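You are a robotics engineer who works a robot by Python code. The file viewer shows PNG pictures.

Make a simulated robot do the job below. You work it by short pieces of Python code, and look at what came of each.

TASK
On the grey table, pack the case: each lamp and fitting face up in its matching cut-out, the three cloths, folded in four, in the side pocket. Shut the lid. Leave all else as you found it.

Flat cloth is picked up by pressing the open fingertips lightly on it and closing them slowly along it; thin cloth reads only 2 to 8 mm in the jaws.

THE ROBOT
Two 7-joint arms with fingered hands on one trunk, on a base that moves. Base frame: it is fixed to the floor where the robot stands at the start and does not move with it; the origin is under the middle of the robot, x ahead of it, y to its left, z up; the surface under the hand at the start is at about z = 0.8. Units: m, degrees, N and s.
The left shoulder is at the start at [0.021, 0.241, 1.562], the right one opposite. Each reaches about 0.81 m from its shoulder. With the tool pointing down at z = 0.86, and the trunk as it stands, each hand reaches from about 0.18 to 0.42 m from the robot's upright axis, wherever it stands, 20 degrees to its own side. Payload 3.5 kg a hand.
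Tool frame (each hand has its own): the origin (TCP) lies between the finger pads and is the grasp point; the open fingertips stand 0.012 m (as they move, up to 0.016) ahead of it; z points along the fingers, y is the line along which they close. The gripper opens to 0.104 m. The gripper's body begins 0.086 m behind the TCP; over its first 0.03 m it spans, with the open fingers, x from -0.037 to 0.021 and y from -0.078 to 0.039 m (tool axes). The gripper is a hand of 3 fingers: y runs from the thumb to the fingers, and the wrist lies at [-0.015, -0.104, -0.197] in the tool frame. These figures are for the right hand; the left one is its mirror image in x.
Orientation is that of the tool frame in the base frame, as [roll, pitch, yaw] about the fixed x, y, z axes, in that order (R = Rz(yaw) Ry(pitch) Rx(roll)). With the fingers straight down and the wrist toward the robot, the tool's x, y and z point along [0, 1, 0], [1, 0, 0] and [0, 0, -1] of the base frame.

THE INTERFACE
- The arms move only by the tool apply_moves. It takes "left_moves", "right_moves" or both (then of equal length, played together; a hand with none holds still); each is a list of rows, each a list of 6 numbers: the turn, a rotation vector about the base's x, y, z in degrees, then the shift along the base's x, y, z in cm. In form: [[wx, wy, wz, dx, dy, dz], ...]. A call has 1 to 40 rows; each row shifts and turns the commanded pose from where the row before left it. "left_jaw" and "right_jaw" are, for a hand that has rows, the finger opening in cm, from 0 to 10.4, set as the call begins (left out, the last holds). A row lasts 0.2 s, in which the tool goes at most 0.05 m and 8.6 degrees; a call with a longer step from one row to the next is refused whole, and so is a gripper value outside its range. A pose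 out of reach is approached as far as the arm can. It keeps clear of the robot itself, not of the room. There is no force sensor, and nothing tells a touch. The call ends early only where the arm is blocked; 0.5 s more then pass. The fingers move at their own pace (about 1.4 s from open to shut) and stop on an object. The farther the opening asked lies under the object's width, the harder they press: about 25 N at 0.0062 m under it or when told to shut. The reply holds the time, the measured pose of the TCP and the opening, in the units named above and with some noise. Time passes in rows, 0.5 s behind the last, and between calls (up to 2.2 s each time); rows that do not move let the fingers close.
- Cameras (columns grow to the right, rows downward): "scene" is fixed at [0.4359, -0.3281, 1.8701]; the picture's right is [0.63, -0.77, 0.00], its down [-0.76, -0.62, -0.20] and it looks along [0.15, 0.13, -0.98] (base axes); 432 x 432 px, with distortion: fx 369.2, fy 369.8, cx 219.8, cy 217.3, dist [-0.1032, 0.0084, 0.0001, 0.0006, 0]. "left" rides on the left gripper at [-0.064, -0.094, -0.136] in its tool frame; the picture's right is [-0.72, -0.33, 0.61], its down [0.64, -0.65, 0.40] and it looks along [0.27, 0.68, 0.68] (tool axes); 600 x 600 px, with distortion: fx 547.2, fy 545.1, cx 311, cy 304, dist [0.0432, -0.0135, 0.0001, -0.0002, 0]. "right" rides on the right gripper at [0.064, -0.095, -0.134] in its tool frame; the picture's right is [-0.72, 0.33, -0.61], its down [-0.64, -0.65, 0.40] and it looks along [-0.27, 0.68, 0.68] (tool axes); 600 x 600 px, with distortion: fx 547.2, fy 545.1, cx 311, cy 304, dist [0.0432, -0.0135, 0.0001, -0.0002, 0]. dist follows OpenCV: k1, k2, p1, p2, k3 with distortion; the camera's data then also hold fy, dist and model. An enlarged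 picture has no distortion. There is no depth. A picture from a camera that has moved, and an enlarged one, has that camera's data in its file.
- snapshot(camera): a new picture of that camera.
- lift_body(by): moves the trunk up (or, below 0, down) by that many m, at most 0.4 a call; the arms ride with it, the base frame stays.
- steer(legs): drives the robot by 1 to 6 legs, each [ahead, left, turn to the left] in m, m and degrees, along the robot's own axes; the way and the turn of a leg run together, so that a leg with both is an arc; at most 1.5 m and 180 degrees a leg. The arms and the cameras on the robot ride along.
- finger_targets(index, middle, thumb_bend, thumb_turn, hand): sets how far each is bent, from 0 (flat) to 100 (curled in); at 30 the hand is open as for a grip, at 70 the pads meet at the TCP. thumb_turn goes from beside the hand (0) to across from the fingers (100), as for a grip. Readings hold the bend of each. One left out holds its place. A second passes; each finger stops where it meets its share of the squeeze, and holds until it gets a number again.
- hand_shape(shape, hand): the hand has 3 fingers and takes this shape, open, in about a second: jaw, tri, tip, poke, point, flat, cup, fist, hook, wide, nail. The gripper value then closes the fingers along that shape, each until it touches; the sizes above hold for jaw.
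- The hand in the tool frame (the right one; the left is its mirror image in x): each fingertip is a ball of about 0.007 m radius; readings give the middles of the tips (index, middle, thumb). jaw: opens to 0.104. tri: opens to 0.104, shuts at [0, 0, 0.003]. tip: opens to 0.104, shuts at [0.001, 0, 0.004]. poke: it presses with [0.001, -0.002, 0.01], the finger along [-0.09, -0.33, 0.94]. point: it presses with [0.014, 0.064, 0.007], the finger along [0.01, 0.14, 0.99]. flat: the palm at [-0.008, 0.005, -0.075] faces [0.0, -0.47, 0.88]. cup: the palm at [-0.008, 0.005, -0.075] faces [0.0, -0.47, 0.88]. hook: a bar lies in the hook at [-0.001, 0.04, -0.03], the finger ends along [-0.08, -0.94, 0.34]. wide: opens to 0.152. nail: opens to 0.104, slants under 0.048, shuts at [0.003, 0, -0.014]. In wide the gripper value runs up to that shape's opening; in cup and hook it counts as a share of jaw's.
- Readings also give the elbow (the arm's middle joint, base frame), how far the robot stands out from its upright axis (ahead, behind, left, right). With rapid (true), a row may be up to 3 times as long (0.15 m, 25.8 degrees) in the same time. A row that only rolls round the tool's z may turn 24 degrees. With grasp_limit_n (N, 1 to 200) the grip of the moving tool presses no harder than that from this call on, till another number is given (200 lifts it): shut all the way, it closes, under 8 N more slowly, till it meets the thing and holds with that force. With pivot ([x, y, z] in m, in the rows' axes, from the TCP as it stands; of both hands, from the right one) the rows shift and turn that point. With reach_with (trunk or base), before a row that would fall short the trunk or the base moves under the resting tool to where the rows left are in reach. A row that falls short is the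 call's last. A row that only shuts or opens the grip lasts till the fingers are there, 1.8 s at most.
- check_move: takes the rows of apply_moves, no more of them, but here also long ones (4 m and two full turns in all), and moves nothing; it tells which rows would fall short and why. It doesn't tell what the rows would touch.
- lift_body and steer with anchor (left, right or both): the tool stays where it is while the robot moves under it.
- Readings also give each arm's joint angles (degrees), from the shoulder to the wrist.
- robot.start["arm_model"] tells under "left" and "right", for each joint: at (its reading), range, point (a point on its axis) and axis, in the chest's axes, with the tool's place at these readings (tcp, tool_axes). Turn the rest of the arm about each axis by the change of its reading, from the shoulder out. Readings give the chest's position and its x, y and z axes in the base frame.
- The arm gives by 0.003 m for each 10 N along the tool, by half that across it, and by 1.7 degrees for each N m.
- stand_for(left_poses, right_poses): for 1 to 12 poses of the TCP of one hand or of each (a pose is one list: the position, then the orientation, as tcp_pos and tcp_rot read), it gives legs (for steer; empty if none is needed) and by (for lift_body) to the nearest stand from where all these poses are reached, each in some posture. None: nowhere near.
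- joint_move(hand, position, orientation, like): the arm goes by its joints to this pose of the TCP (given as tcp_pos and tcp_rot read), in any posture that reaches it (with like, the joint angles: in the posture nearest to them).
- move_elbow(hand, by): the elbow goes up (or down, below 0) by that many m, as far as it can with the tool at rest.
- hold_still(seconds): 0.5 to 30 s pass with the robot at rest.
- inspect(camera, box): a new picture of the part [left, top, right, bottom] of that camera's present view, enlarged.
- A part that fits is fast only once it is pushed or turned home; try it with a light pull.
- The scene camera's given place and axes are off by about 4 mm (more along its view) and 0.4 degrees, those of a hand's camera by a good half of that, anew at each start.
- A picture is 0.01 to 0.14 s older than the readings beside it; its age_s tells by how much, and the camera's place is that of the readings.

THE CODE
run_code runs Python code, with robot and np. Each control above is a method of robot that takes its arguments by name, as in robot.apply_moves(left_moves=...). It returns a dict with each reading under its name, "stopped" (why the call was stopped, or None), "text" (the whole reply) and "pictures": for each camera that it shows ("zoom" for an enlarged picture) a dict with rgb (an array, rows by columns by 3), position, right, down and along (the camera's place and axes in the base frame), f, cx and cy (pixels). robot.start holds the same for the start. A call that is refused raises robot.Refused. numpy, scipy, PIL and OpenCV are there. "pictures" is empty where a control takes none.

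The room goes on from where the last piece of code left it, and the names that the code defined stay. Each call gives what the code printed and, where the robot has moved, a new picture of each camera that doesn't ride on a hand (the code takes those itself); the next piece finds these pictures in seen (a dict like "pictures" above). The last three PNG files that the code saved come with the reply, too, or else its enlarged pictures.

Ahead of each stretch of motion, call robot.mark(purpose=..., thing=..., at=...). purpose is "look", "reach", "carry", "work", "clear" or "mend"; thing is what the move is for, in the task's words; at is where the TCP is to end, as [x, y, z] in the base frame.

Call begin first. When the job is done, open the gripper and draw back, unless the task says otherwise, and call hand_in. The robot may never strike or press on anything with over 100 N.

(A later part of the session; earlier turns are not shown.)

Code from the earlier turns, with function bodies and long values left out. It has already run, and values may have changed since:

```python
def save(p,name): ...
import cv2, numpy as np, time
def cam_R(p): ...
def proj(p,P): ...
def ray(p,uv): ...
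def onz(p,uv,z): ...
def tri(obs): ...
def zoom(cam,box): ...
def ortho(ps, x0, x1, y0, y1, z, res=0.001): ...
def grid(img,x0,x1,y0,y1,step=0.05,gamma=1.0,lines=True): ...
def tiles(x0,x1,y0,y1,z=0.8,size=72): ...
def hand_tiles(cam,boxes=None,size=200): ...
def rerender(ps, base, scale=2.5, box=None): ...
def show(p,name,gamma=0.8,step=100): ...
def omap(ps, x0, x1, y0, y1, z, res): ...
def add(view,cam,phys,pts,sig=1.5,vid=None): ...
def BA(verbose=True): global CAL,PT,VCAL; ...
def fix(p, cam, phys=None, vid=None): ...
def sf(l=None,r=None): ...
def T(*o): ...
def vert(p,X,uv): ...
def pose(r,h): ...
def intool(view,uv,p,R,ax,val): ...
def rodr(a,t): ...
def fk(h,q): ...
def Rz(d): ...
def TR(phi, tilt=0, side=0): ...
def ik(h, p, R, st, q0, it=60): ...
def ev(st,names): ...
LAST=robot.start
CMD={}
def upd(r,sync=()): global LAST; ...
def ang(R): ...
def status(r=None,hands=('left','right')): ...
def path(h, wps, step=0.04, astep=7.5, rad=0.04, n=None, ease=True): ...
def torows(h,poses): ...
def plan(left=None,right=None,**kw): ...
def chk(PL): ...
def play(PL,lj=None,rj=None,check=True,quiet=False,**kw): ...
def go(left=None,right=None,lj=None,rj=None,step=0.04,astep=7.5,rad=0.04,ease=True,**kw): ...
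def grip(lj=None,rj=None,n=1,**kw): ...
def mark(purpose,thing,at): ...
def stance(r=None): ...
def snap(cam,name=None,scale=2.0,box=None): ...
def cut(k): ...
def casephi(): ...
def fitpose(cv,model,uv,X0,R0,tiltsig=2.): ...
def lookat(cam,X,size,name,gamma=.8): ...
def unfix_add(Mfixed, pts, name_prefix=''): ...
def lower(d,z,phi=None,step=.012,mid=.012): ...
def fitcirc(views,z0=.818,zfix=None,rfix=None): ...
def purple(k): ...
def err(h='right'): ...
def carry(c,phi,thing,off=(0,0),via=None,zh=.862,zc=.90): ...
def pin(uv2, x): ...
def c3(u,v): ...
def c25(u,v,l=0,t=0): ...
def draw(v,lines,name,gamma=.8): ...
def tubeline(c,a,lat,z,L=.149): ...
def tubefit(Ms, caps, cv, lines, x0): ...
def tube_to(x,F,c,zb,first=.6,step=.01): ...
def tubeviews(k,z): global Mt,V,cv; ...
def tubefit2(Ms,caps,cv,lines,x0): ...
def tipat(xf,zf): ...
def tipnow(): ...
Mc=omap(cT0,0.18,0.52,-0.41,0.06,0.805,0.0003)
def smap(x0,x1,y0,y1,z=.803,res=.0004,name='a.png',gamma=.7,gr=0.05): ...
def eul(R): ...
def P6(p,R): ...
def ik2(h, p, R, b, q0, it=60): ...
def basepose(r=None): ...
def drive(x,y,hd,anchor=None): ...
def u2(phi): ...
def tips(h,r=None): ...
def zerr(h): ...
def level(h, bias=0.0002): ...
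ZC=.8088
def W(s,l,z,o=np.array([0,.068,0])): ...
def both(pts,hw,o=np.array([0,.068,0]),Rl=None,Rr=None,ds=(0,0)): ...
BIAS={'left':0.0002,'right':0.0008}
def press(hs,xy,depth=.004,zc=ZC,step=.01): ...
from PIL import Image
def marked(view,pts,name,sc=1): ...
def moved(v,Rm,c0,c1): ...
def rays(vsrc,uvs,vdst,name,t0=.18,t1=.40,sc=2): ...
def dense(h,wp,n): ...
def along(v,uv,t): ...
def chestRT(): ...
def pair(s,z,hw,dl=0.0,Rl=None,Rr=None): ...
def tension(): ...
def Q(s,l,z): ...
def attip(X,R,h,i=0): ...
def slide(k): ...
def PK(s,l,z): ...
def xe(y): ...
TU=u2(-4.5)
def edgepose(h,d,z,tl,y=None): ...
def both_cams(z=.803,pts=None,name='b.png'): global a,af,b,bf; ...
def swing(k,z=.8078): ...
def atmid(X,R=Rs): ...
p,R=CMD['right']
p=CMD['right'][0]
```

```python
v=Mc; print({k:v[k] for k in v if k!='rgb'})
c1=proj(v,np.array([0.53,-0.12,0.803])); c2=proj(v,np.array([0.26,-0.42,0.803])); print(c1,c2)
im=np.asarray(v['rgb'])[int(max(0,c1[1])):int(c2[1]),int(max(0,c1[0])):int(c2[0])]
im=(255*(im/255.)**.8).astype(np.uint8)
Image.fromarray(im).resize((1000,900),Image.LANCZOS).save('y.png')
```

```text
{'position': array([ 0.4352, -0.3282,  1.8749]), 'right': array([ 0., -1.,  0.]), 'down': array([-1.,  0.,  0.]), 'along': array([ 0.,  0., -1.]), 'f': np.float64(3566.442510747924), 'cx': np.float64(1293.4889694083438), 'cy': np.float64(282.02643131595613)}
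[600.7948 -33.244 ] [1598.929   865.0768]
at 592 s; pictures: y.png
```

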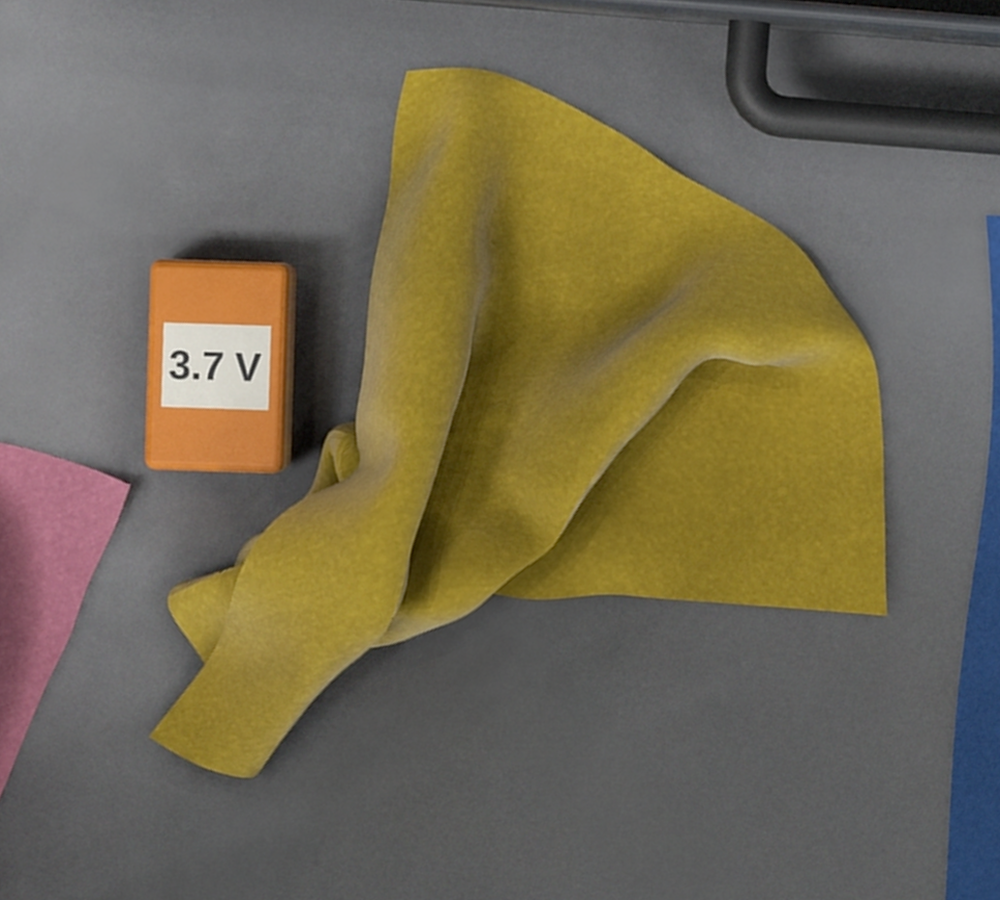

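```python
ql=np.array(LAST['left_joint angles']); qr=np.array(LAST['right_joint angles'])
tests=[('right','E',[.374,-.35,.812],TR(-25,0)),('right','E0',[.374,-.35,.812],TR(-10,0)),('right','drag',[.30,-.43,.83],TR(0,10)),
('left','F',[.43,-.30,.812],TR(-45,0)),('left','F2',[.43,-.30,.812],TR(-20,0)),
('left','hang',[.17,-.235,1.06],TR(-35,35)),('right','hang',[.155,-.415,1.06],TR(30,35)),
('left','low',[.18,-.235,.90],TR(-35,20)),('right','low',[.165,-.415,.90],TR(30,20)),
('left','end',[.41,-.25,.82],TR(-40,0)),('right','end',[.395,-.43,.82],TR(40,0))]
for B in [(0.038,-0.36,-5.3,1.253),(-0.10,-0.31,-4.5,1.253),(-0.19,-0.30,-4.5,1.253)]:
    print(B)
    for h,n,p,R in tests:
        q,e,m,pts=ik2(h,p,R,B,ql if h=='left' else qr)
        print('  ',h,n,np.round(q),np.round(e,3),np.round(m,1))
print([ (j['range']) for j in robot.start['arm_model']['right']['joints']] if 'joints' in robot.start['arm_model']['right'] else robot.start['arm_model']['right'])
```

```text
(0.038, -0.36, -5.3, 1.253)
   right E [  16.   -5.  -65.   98.  -30. -101.   78.] 0.0 14.1
   right E0 [ 23.   3. -72. 103. -18. -96.  74.] 0.0 18.8
   right drag [  3.  24. -71. 128. -37. -85.  65.] 0.0 16.1
   left F [ 36.  42. -70. 115.  23. -54.  34.] 0.0 29.4
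   left F2 [ 21.  31. -56. 117.   3. -73.  49.] 0.0 27.0
   left hang [ -35.   89.  -97.  144. -122.  -68.   92.] 0.177 0.0
   right hang [ -25.   54. -101.  144.  -95.  -59.   51.] 0.177 0.0
   left low [-30.  66. -69. 144. -73. -55.  78.] 0.047 0.0
   right low [-11.  44. -87. 144. -59. -65.  56.] 0.017 0.0
   left end [ 29.  51. -65. 123.  20. -54.  38.] 0.0 21.3
   right end [ 36.  33. -71. 115.  21. -60.  31.] 0.0 28.8
(-0.1, -0.31, -4.5, 1.253)
   right E [ 43.   3. -69.  81.  -1. -91.  86.] 0.0 24.4
   right E0 [ 43.   8. -70.  87.   3. -82.  74.] 0.0 31.5
   right drag [ 26.  30. -66. 117. -12. -77.  68.] 0.0 27.0
   left F [ 57.  24. -78.  79.  44. -44.  20.] 0.0 46.9
   left F2 [ 44.  17. -61.  83.  17. -62.  44.] 0.0 40.1
   left hang [ 38. 147. -98. 144. -87. -32. 137.] 0.458 0.0
   right hang [ 41. 147. -98. 144. -90. -27. 140.] 0.46 0.0
   left low [ -8.  47. -52. 144. -22. -55.  46.] 0.022 0.0
   right low [  9.  52. -68. 144. -23. -57.  55.] 0.015 0.0
   left end [ 52.  34. -74.  91.  38. -47.  27.] 0.0 52.7
   right end [ 48.  29. -66.  88.  45. -49.   9.] 0.0 52.5
(-0.19, -0.3, -4.5, 1.253)
   right E [ 55.  -4. -70.  55.   8. -75.  82.] 0.0 19.2
   right E0 [ 53.   2. -69.  62.  10. -68.  68.] 0.0 24.7
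   right drag [ 37.  26. -63. 101.  -2. -68.  64.] 0.0 43.2
   left F [ 66.   8. -81.  41.  73. -35. -10.] 0.0 31.1
   left F2 [ 58.   7. -66.  51.  30. -47.  34.] 0.0 29.5
   left hang [ 14.  53. -41. 144.  -2. -64.  48.] 0.149 0.0
   right hang [ 26.  60. -52. 144.  -1. -59.  57.] 0.138 0.0
   left low [ 12.  45. -52. 136.  -4. -54.  44.] 0.0 8.2
   right low [ 22.  49. -62. 135.  -3. -52.  49.] 0.0 9.0
   left end [ 63.  22. -79.  63.  58. -38.   9.] 0.0 44.8
   right end [ 57.  17. -64.  58.  61. -44. -13.] 0.0 40.3
{'at': [-16.36, 92.6, -35.0, 113.83, 4.04, -22.27, 88.41], 'range': [[-66.0, 170.0], [-23.0, 147.0], [-147.0, 147.0], [2.0, 144.0], [-164.0, 164.0], [-115.0, 115.0], [-172.0, 172.0]], 'point': [[0.02, -0.1735, 0.0], [0.02, -0.2405, 0.0], [0.0211, -0.3309, 0.0039], [0.0418, -0.5426, -0.0093], [0.0998, -0.5353, -0.0824], [0.207, -0.4634, -0.2209], [0.2402, -0.4633, -0.2648]], 'axis': [[0.0, -1.0, 0.0], [-0.9595, 0.0, 0.2816], [0.0128, -0.999, 0.0435], [0.7808, 0.0372, 0.6236], [0.5662, 0.3798, -0.7316], [0.7975, -0.028, 0.6027], [0.6029, 0.0011, -0.7978]], 'slides': [False, False, False, False, False, False, False], 'tcp': [0.3117, -0.448, -0.418], 'tool_axes': [[-0.0005, 1.0, 0.001], [1.0, 0.0005, 0.0014], [0.0014, 0.001, -1.0]]}
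at 592 s; pictures: none, as the robot has not moved
```

```python
mark('reach','yellow cloth',[0.374,-0.35,0.83])
go(right=[([0.535,-0.59,0.91],TR(-10,0,0))],rj=3.0,quiet=True)
drive(-0.19,-0.30,-4.5)
M=smap(0.17,0.57,-0.52,-0.05,0.805,0.0005,'sm.png')
M2=smap(0.45,0.80,-0.72,-0.42,0.815,0.0005,'sm2.png')
both_cams(None,name='bc.png')
```

```text
t 594.5 stopped None base [-0.1839, -0.2997, -4.7] chest [-0.1539, -0.3023, 1.2531]
  left [ 0.2422 -0.2385  0.9501] phi -49.1 z [ 0.375 -0.432 -0.82 ] err [0. 0. 0.] w 0.0314 q [ 24.  55. -53. 127.   8. -23.  41.] elb [-0.018, 0.1619, 1.074]
  right [ 0.3118 -0.5267  0.9095] phi -9.3 z [-0.003  0.002 -1.   ] err [0. 0. 0.] w 0.0291 q [ 48.  38. -56. 108.  24. -81.  60.] elb [0.014, -0.726, 1.076]
base [-0.187 -0.3   -4.464  1.253]
at 595 s; pictures: scene, sm.png, sm2.png, bc.png
```

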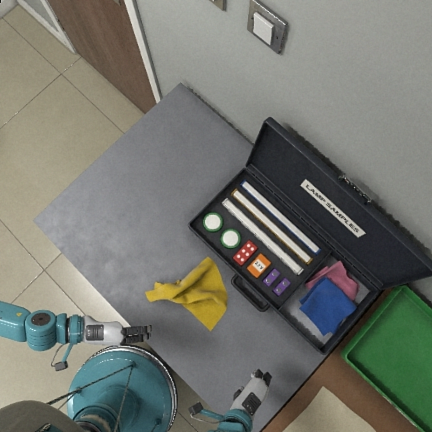

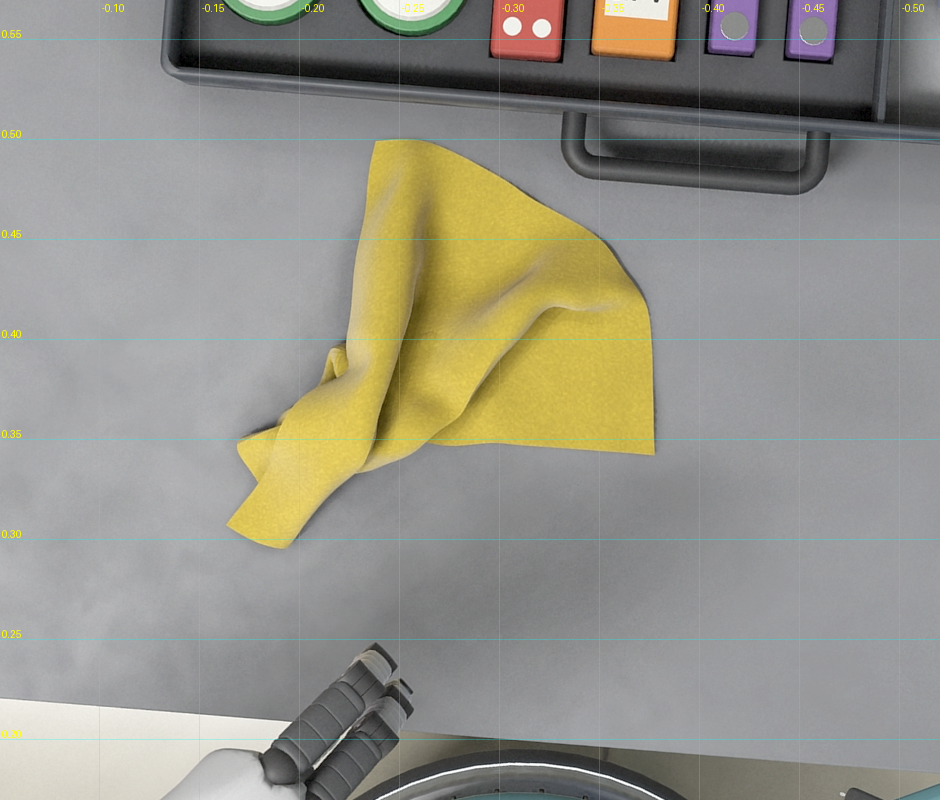

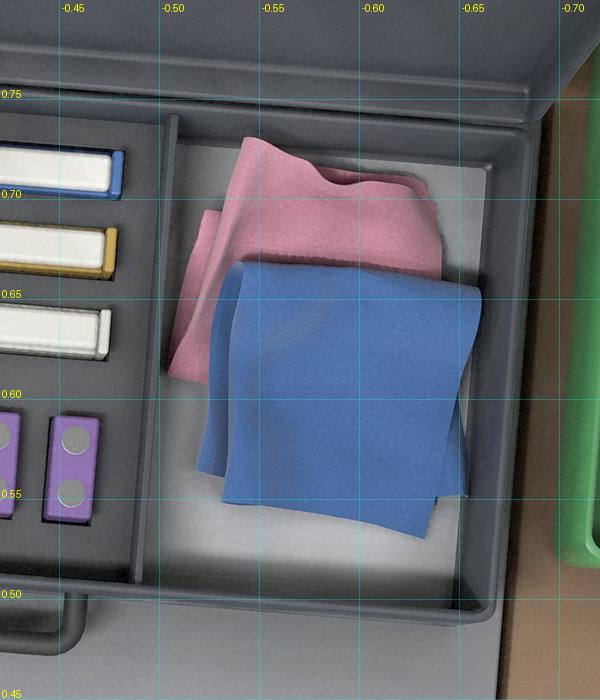

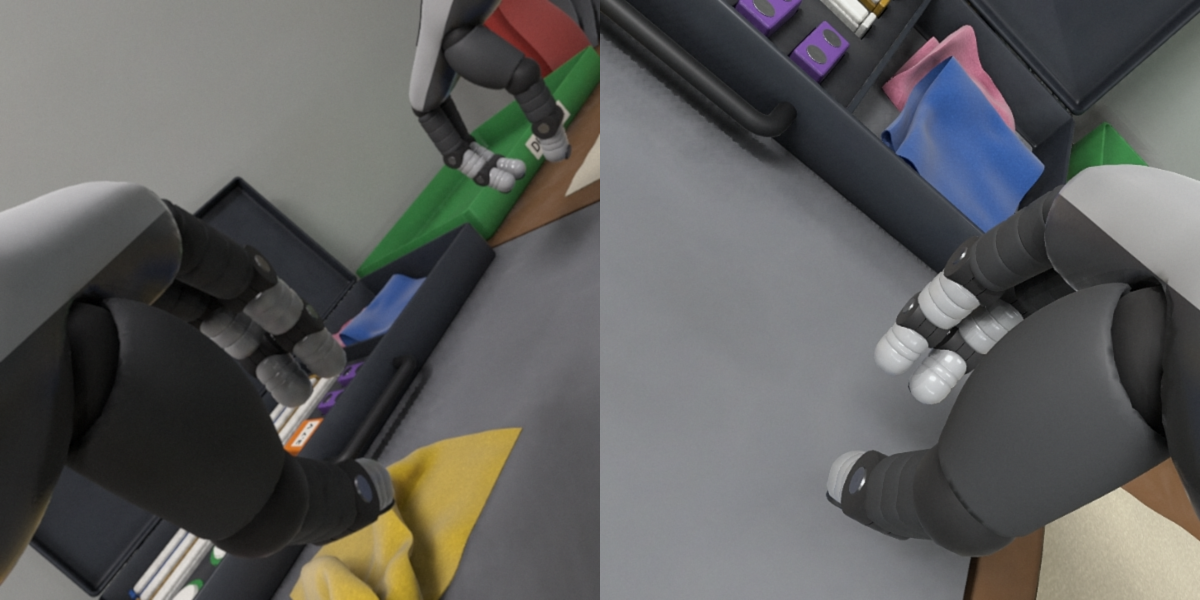

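```python
Ec=np.array([0.3735,-0.352])
mark('reach','yellow cloth',[*Ec,0.809])
PL=plan(left=[([0.29,-0.16,0.94],TR(-45,20)),([0.36,-0.115,0.91],TR(-40,8))],right=[([0.35,-0.42,0.90],TR(-16,0)),([Ec[0],Ec[1]-.005,0.86],TR(-22,0)),([*Ec,0.832],TR(-22,0))],step=.035,rad=.03)
play(PL)
print(tips('right'))
both_cams(0.803,name='bc.png')
```

```text
t 597.3 stopped None base [-0.1844, -0.2995, -4.7] chest [-0.154, -0.3022, 1.2533]
  left [ 0.3598 -0.115   0.9098] phi -40.0 z [ 0.108 -0.091 -0.99 ] err [-0.2  0.  -0.2] w 0.0314 q [ 61.  57. -75.  99.  61. -35.  11.] elb [0.062, 0.16, 1.151]
  right [ 0.374  -0.3529  0.8324] phi -21.9 z [ 0.002  0.001 -1.   ] err [ 0.5 -0.9  0.4] w 0.0291 q [ 53.  -1. -65.  63.   6. -78.  76.] elb [0.079, -0.53, 1.057]
[[ 0.3965 -0.3552  0.8281]
 [ 0.3906 -0.3717  0.8282]
 [ 0.353  -0.3449  0.8293]]
at 597 s; pictures: scene, bc.png
```

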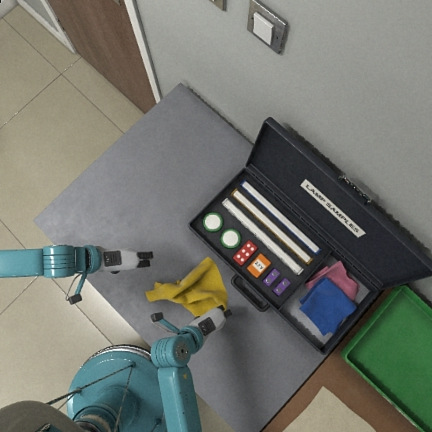

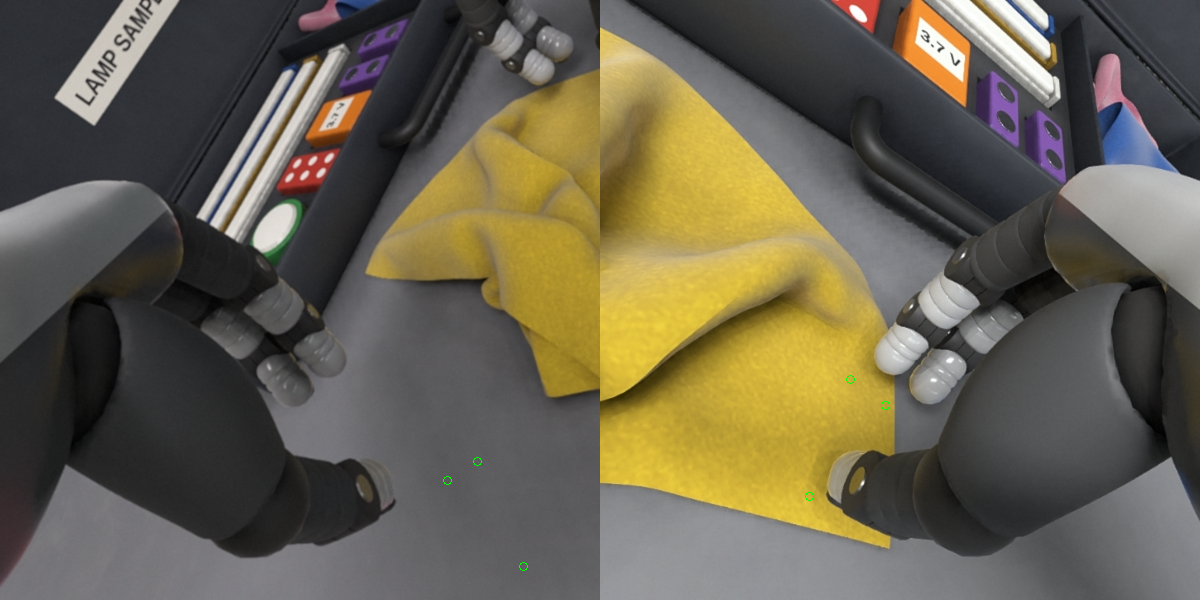

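```python
press(['right'],{'right':[0.3725,-0.3505]})
mark('work','yellow cloth',[0.3725,-0.3505,0.81])
grip(rj=0,n=6,grasp_limit_n=15)
print(LAST['right_bend'],tips('right'))
p,R=CMD['right']
go(right=[(p+[-0.004,-0.003,0.022],R)],step=.008)
both_cams(None,name='bc.png')
```

```text
right level by -0.4
t 598.4 stopped None base [-0.1844, -0.2996, -4.7] chest [-0.1548, -0.3022, 1.2534]
  right [ 0.3731 -0.3497  0.8122] phi -21.9 z [ 0.004  0.    -1.   ] err [1.  0.2 4.1] w 0.0294 q [ 55.  -2. -72.  58.   9. -74.  81.] elb [0.084, -0.526, 1.063]
right [[ 0.3956 -0.352   0.808 ]
 [ 0.3897 -0.3685  0.8081]
 [ 0.3521 -0.3417  0.809 ]]
t 600.2 stopped None base [-0.1844, -0.2995, -4.7] chest [-0.1545, -0.3021, 1.2531]
  right [ 0.3735 -0.3491  0.8127] phi -21.9 z [ 0.005  0.004 -1.   ] err [1.4 0.8 4.6] w 0.0 q [ 55.  -2. -72.  58.   9. -74.  81.] elb [0.084, -0.527, 1.063]
[69.0, 71.0, 70.0, 100.0] [[ 0.3797 -0.3438  0.8085]
 [ 0.3722 -0.3603  0.8089]
 [ 0.3631 -0.3452  0.8081]]
t 601.5 stopped None base [-0.1844, -0.2995, -4.7] chest [-0.1539, -0.3022, 1.2531]
  right [ 0.3686 -0.3532  0.8302] phi -21.9 z [ 0.002  0.001 -1.   ] err [ 0.5 -0.3  0.1] w 0.0 q [ 55.   1. -71.  65.  10. -78.  80.] elb [0.085, -0.539, 1.063]
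at 602 s; pictures: scene, bc.png
```

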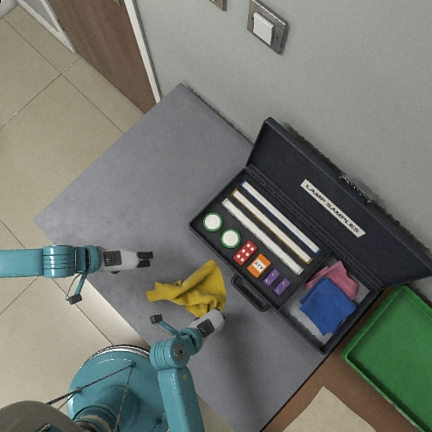

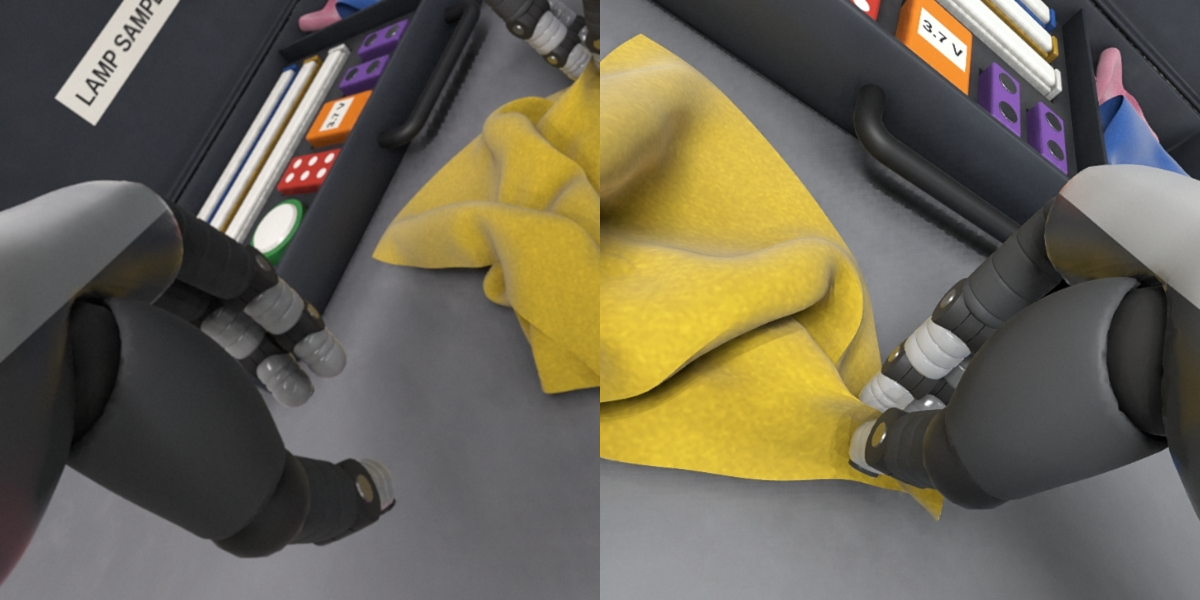

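```python
mark('work','yellow cloth',[0.275,-0.425,0.828])
go(right=[([0.275,-0.425,0.828],TR(2,0))],step=.02)
both_cams(None,name='bc.png')
M=smap(0.17,0.57,-0.52,-0.10,0.805,0.0005,'sm.png')
```

```text
t 603.7 stopped None base [-0.1844, -0.2995, -4.7] chest [-0.1539, -0.3022, 1.253]
  right [ 0.2756 -0.4257  0.8281] phi 1.8 z [ 0.005 -0.002 -1.   ] err [ 0.6 -0.7  0.1] w 0.0 q [ 48.  30. -75. 103.  14. -72.  68.] elb [0.029, -0.683, 1.053]
at 604 s; pictures: scene, bc.png, sm.png
```

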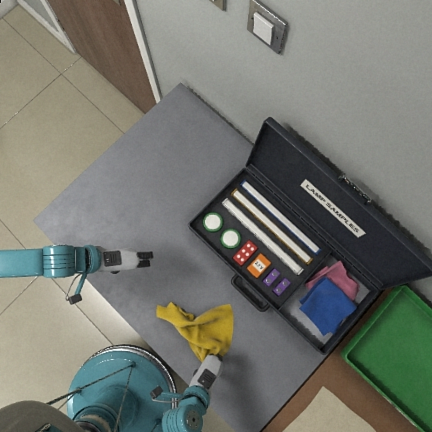

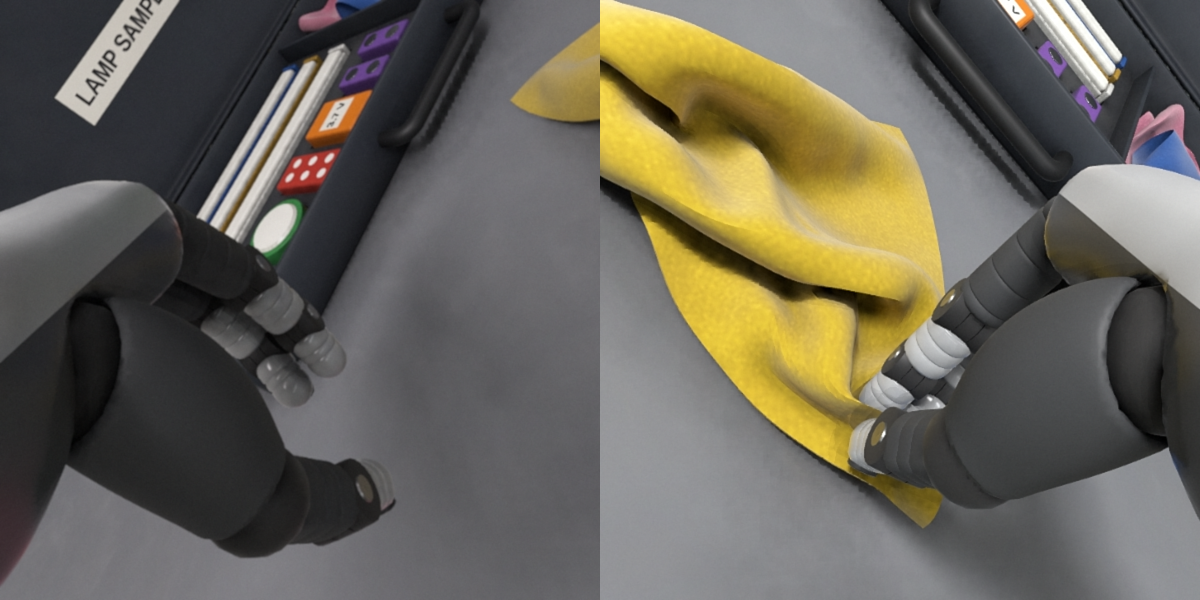

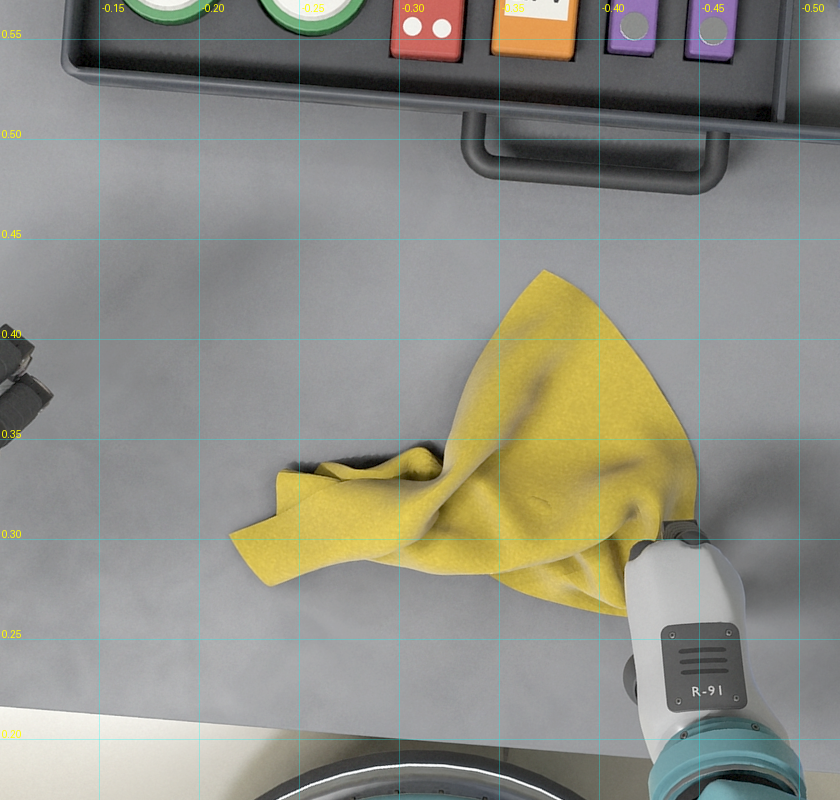

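```python
Fc=np.array([0.397,-0.370])
PL=plan(left=[([0.39,-0.26,0.895],TR(-58,3)),([Fc[0],Fc[1]+.008,0.868],TR(-70,0)),([*Fc,0.84],TR(-70,0))],step=.035,rad=.03)
print(chk(PL)); print(ik2('left',[*Fc,.812],TR(-70,0),basepose(),np.array(LAST['left_joint angles']))[:3])
mark('reach','yellow cloth',[*Fc,0.809])
play(PL)
print(tips('left'))
both_cams(0.803,name='bc.png')
```

```text
every row is in reach
left fingertips at the last pose, as now bent (base frame): [[0.399, -0.394, 0.836], [0.415, -0.388, 0.836], [0.389, -0.348, 0.837]]
(array([ 67.6865, -11.2002, -69.782 ,  11.3829,  94.3047, -44.6781, -61.9931]), np.float64(0.0005057596651698811), np.float64(9.38287400059358))
t 606.8 stopped None base [-0.1844, -0.2996, -4.7] chest [-0.1539, -0.3022, 1.2529]
  left [ 0.3973 -0.3706  0.8405] phi -70.0 z [-0.006 -0.    -1.   ] err [ 0.3 -0.6  0.5] w 0.0314 q [ 68.  -2. -74.  32.  88. -46. -45.] elb [0.152, -0.123, 1.121]
[[ 0.3999 -0.3938  0.8364]
 [ 0.416  -0.3886  0.8361]
 [ 0.3886 -0.348   0.8374]]
at 607 s; pictures: scene, bc.png
```

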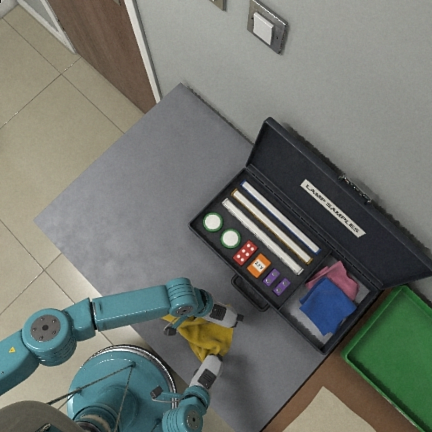

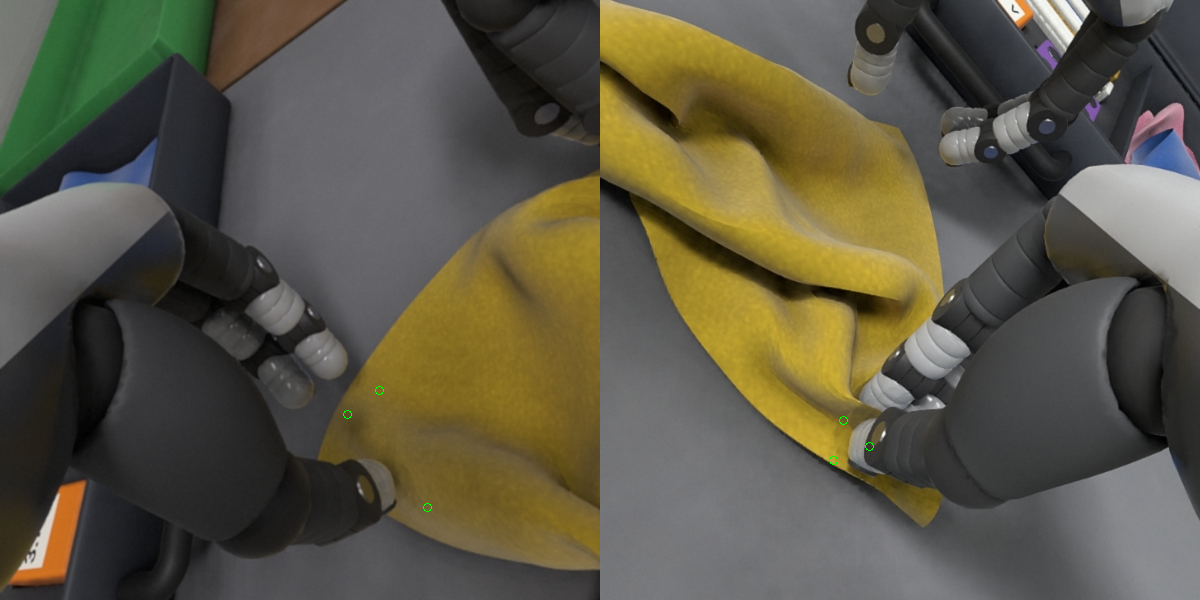

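```python
h='left'; Rn,a_=level(h,BIAS[h]); Rn=Rz(8)@Rn; p,R=pose(LAST,h); Rm=Rn@CMD[h][1].T@R
tz=(np.array(LAST[h+'_fingertips'])@Rm.T)[:,2]; e=p-CMD[h][0]
t=np.array([0.3945,-0.3705,ZC-(tz[2]+tz[:2].mean())/2-.004])-e*[.7,.7,1]
PL=plan(left=[(t+[0,0,.012],Rn),(t,None)],step=.01,rad=.003); print(a_,chk(PL))
play(PL); print(tips('left'))
both_cams(0.803,name='bc.png')
```

```text
-1.2982183382681454 every row is in reach
left fingertips at the last pose, as now bent (base frame): [[0.4, -0.393, 0.804], [0.415, -0.385, 0.804], [0.383, -0.349, 0.804]]
t 608.1 stopped None base [-0.1844, -0.2995, -4.7] chest [-0.1552, -0.3021, 1.2532]
  left [ 0.3949 -0.371   0.8129] phi -61.9 z [ 0.009 -0.017 -1.   ] err [ 0.6 -0.9  4.9] w 0.032 q [ 65.  -1. -77.  35.  82. -38. -33.] elb [0.144, -0.116, 1.104]
[[ 0.4008 -0.3937  0.8092]
 [ 0.416  -0.3863  0.809 ]
 [ 0.3832 -0.3499  0.8093]]
at 608 s; pictures: scene, bc.png
```

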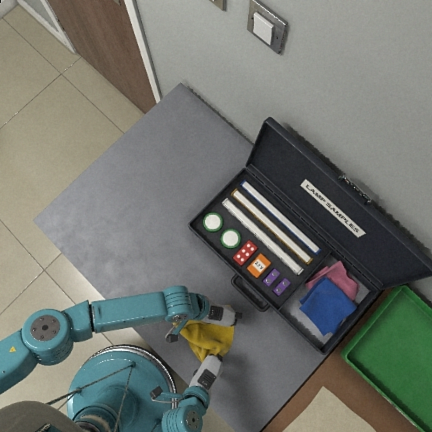

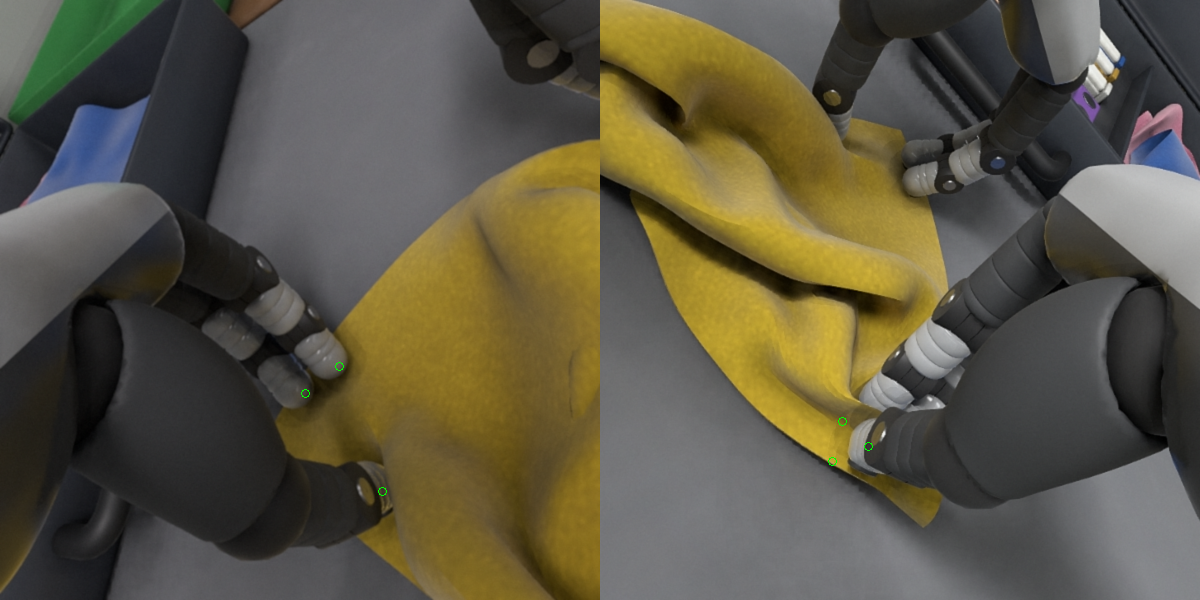

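```python
mark('work','yellow cloth',[0.395,-0.371,0.81])
grip(lj=0,n=6,grasp_limit_n=15,quiet=True); print(LAST['left_bend'],tips('left'))
C0=np.array([xe(-0.33),-0.33,0.]); fd=np.array(TU); ed=np.array([-fd[1],fd[0],0.])
pl,Rl=CMD['left']; pr,Rr=CMD['right']
go(left=[(pl+[-0.002,0.004,0.03],Rl)],right=[(pr+[0,0,0.01],Rr)],step=.012)
both_cams(None,name='bc.png')
```

```text
[71.0, 71.0, 70.0, 100.0] [[ 0.3899 -0.3733  0.8096]
 [ 0.4068 -0.3678  0.8084]
 [ 0.3931 -0.3638  0.8084]]
t 611.5 stopped None base [-0.1844, -0.2996, -4.7] chest [-0.1538, -0.3024, 1.2528]
  left [ 0.3928 -0.3662  0.8382] phi -61.9 z [ 0.009 -0.017 -1.   ] err [ 0.5 -0.1  0.2] w 0.0 q [ 68.   5. -81.  47.  80. -39. -23.] elb [0.154, -0.086, 1.114]
  right [ 0.2759 -0.4258  0.8387] phi 1.7 z [ 0.004 -0.002 -1.   ] err [ 0.9 -0.8  0.7] w 0.0 q [ 49.  30. -74. 104.  15. -74.  68.] elb [0.031, -0.685, 1.056]
at 612 s; pictures: scene, bc.png
```

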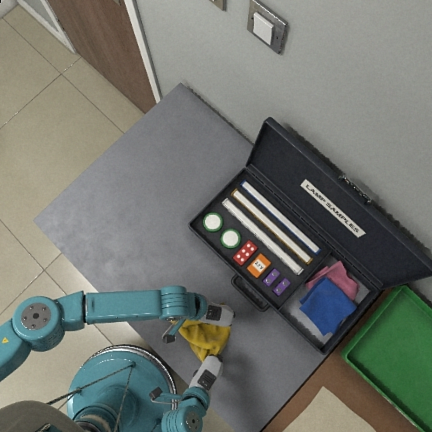

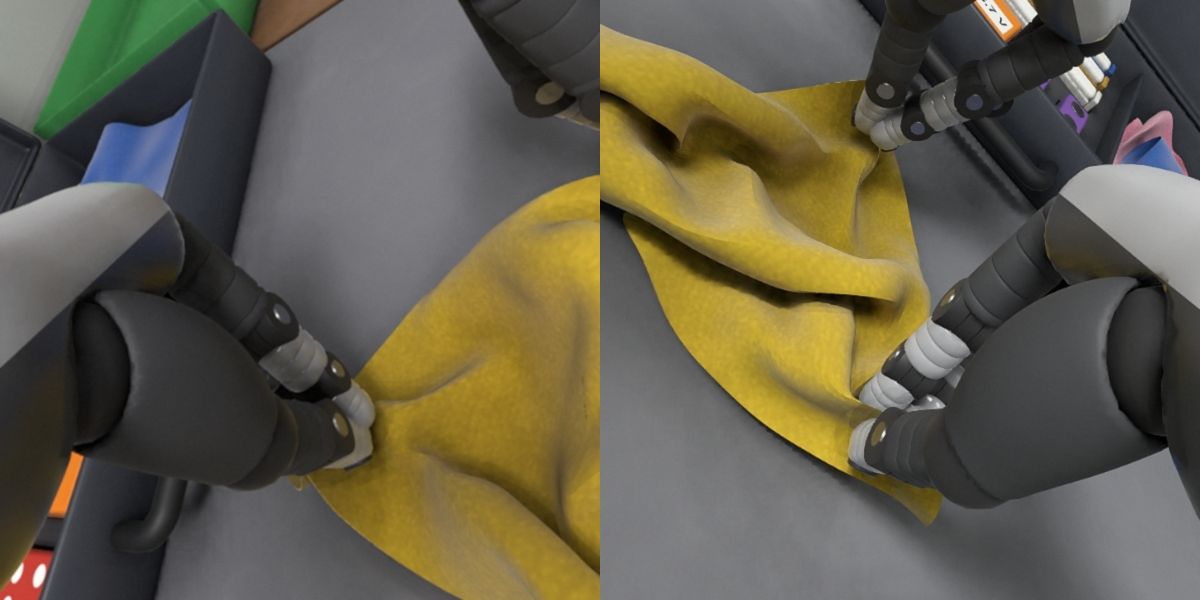

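```python
def Qp(s,z,hw,pl_=-35,pr_=35,t=0): return pair(s,z,hw,0,TR(pl_,t),TR(pr_,t))
pl,Rl=CMD['left']; pr,Rr=CMD['right']
W=[((np.array([0.365,-0.325,0.90]),TR(-52,0)),(np.array([0.272,-0.428,0.90]),TR(10,0))),
   ((np.array([0.295,-0.272,0.95]),TR(-42,0)),(np.array([0.245,-0.418,0.95]),TR(22,0))),
   Qp(-0.035,0.915,.078,-35,30)]
PL=plan(left=[w[0] for w in W],right=[w[1] for w in W],step=.03)
print(len(PL['left']),np.round([np.linalg.norm(a_[0]-b_[0]) for a_,b_ in zip(PL['left'],PL['right'])],3)); print(chk(PL))
for h in ('left','right'):
    print(ik2(h,*PL[h][-1],basepose(),np.array(LAST[h+'_joint angles']))[:3])
```

```text
12 [0.131 0.132 0.135 0.138 0.143 0.148 0.153 0.154 0.154 0.155 0.155 0.156]
every row is in reach
left fingertips at the last pose, as now bent (base frame): [[0.164, -0.254, 0.912], [0.178, -0.244, 0.91], [0.164, -0.245, 0.911]]
right fingertips at the last pose, as now bent (base frame): [[0.159, -0.401, 0.911], [0.164, -0.413, 0.91], [0.149, -0.411, 0.911]]
(array([ 57.0393,  42.375 , -84.303 , 135.4642,  23.4885, -76.553 ,  61.9564]), np.float64(2.3747523351321214e-16), np.float64(8.535794491487366))
(array([ 52.3426,  43.0736, -78.6656, 135.121 ,  25.3109, -74.8258,  54.0158]), np.float64(1.9086601882044218e-16), np.float64(8.87897873592351))
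at 615 s; pictures: scene
```

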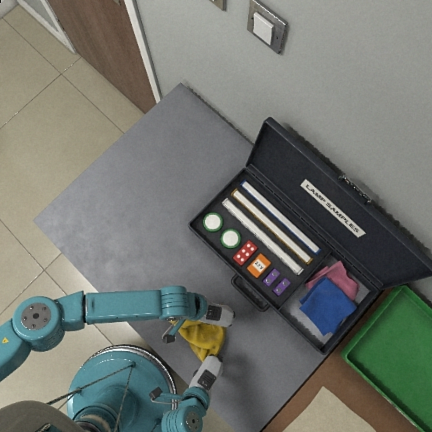

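```python
W[1]=((np.array([0.295,-0.276,0.95]),TR(-42,0)),(np.array([0.245,-0.416,0.95]),TR(22,0)))
W[2]=Qp(-0.035,0.915,.075,-35,30)
PL=plan(left=[w[0] for w in W],right=[w[1] for w in W],step=.03)
mark('work','yellow cloth',C0+fd*-0.035+[0,0,1.055])
play(PL); print('tension',tension())
both_cams(None,name='bc.png')
```

```text
t 617.9 stopped None base [-0.1844, -0.2996, -4.7] chest [-0.1538, -0.3023, 1.2531]
  left [ 0.169  -0.2521  0.9149] phi -34.9 z [-0.003  0.002 -1.   ] err [ 0.4  0.4 -0.1] w 0.0 q [ 60.  42. -88. 135.  24. -76.  64.] elb [0.098, 0.099, 1.112]
  right [ 0.1575 -0.4027  0.9155] phi 30.0 z [-0.005 -0.003 -1.   ] err [ 0.7 -0.7  0.5] w 0.0 q [ 52.  42. -78. 135.  26. -76.  53.] elb [0.013, -0.739, 1.089]
tension -0.0010380300610793106
at 618 s; pictures: scene, bc.png
```

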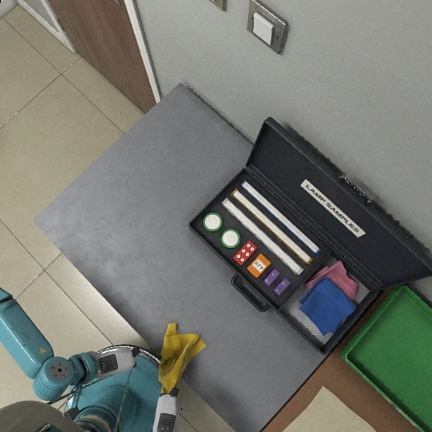

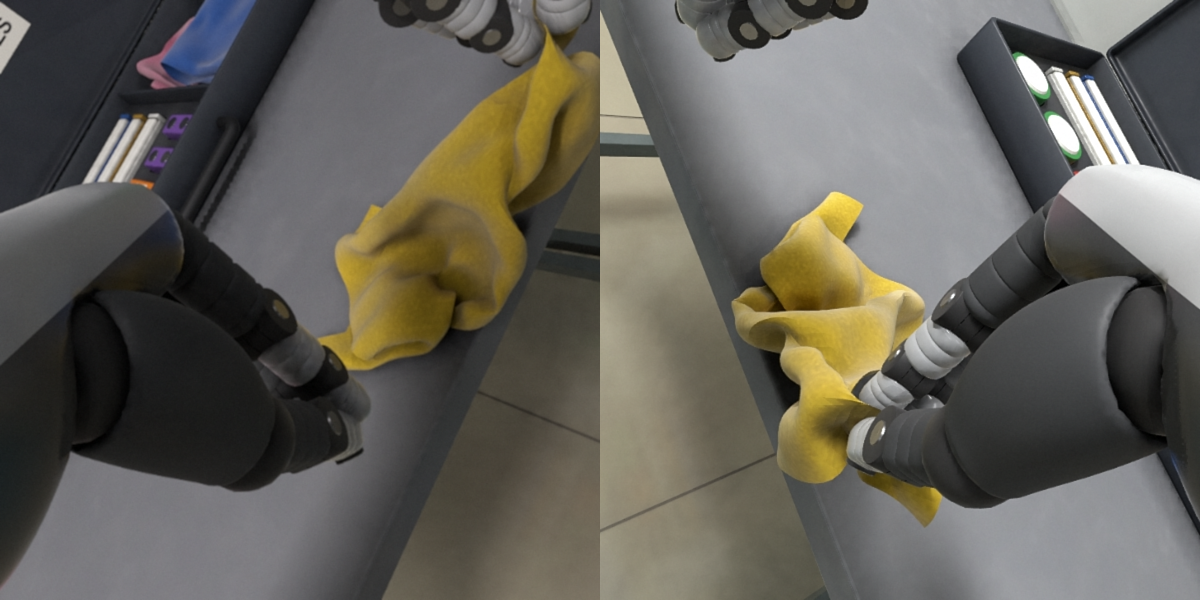

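```python
M=smap(0.10,0.40,-0.48,-0.18,0.805,0.00035,'sm.png')
zl=lookat('left',[0.24,-0.32,0.83],400,'zl.png')
zr=lookat('right',[0.23,-0.31,0.83],380,'zr.png')
```

```text
at 624 s; pictures: sm.png, zl.png, zr.png
```

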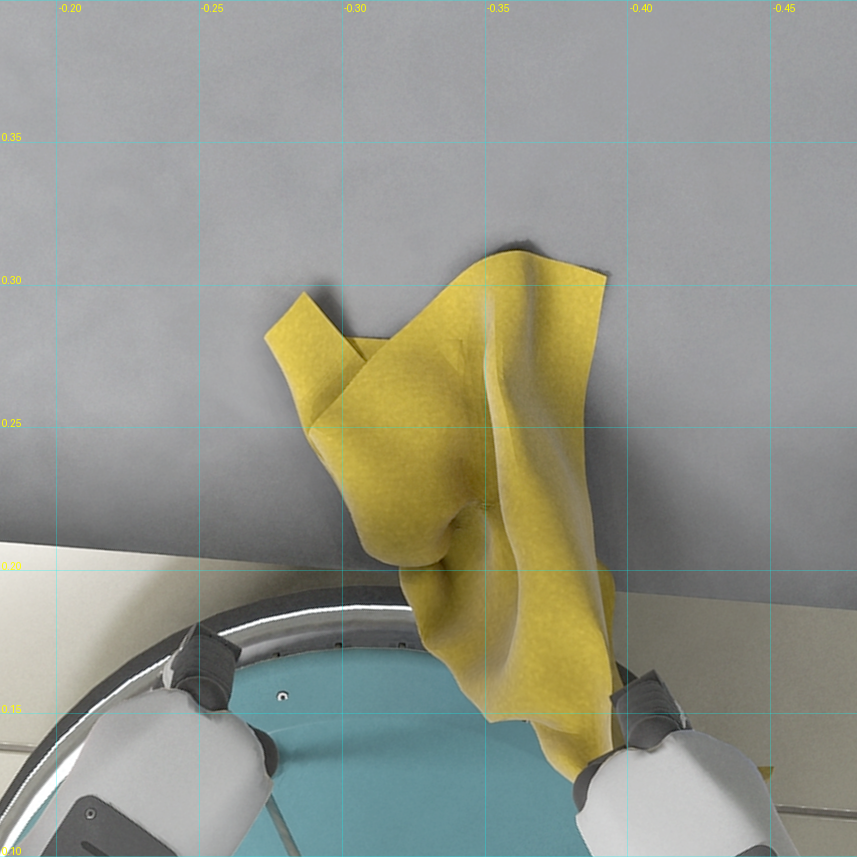

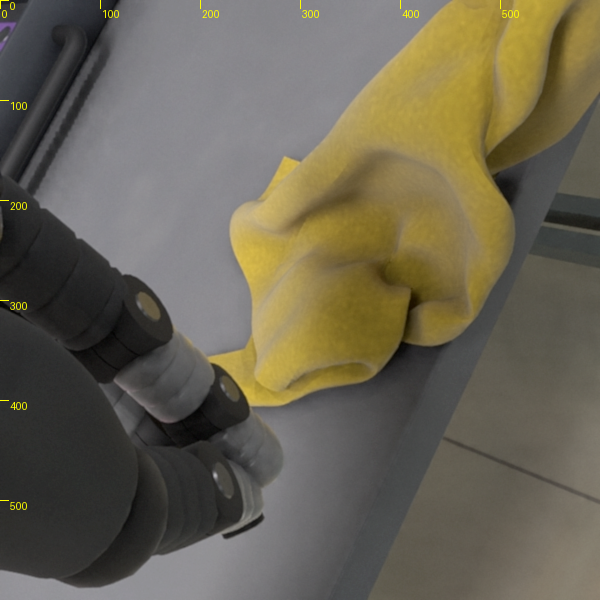

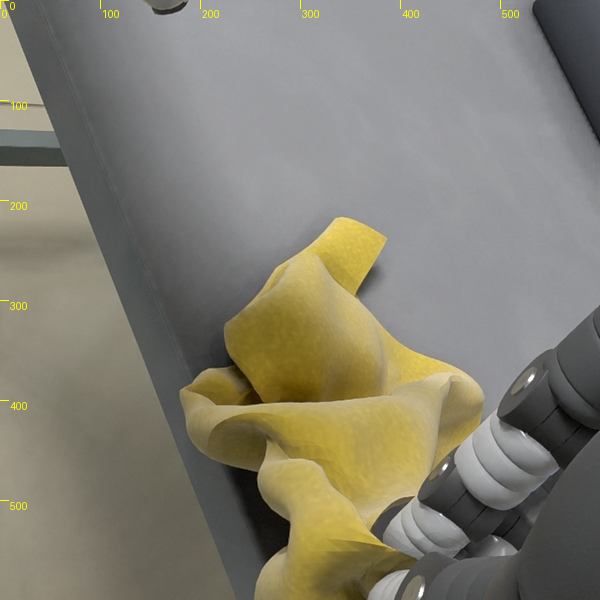

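```python
zs=lookat('scene',[0.26,-0.34,0.81],80,'zs.png')
zlf=fix(zl,'left'); zrf=fix(zr,'right'); zsf=fix(zs,'scene')
Fm=proj(zsf,np.array([0.303,-0.392,0.805])); print(Fm)
print('F',T((zlf,(283,157)),(zsf,tuple(Fm))))
for X in ([0.312,-0.361],[0.29,-0.358],[0.26,-0.36]):
    for z in (0.805,0.82,0.835):
        c=np.array([0.4352,-0.3282,1.8749]); P=c+(np.array([*X,0.805])-c)*(c[2]-z)/(c[2]-0.805)
        print(X,z,np.round(proj(zlf,P)),np.round(proj(zrf,P)))
```

```text
[347.0728 209.8702]
F (array([ 0.3031, -0.3917,  0.8042]), array([0.4, 0.4]))
[0.312, -0.361] 0.805 [241. 214.] [477. 400.]
[0.312, -0.361] 0.82 [218. 198.] [502. 384.]
[0.312, -0.361] 0.835 [194. 181.] [528. 366.]
[0.29, -0.358] 0.805 [275. 225.] [438. 408.]
[0.29, -0.358] 0.82 [252. 208.] [464. 390.]
[0.29, -0.358] 0.835 [227. 191.] [491. 372.]
[0.26, -0.36] 0.805 [333. 227.] [388. 433.]
[0.26, -0.36] 0.82 [309. 210.] [415. 415.]
[0.26, -0.36] 0.835 [283. 191.] [443. 396.]
at 626 s; pictures: zs.png
```

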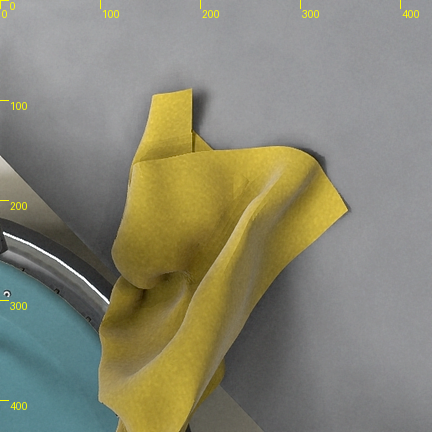

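```python
Fc=np.array([0.289,-0.3605])
PL=plan(left=[([0.26,-0.30,0.905],TR(-65,0)),([Fc[0],Fc[1]+.004,0.875],TR(-88,0)),([*Fc,0.845],TR(-88,0))],step=.03,rad=.03)
print(chk(PL))
mark('mend','yellow cloth',[*Fc,0.81])
play(PL,lj=3.2)
print(tips('left'))
both_cams(0.803,name='bc.png')
```

```text
every row is in reach
left fingertips at the last pose, as now bent (base frame): [[0.283, -0.363, 0.841], [0.3, -0.364, 0.841], [0.291, -0.359, 0.843]]
t 630.8 stopped None base [-0.1844, -0.2995, -4.7] chest [-0.1541, -0.3022, 1.2537]
  left [ 0.2893 -0.3611  0.8453] phi -87.9 z [-0.  0. -1.] err [ 0.3 -0.6  0.3] w 0.032 q [ 71.  16. -93.  72.  92. -42. -36.] elb [0.159, -0.03, 1.127]
[[ 0.2835 -0.3845  0.8407]
 [ 0.3008 -0.3836  0.8409]
 [ 0.2881 -0.3369  0.8429]]
at 631 s; pictures: scene, bc.png
```

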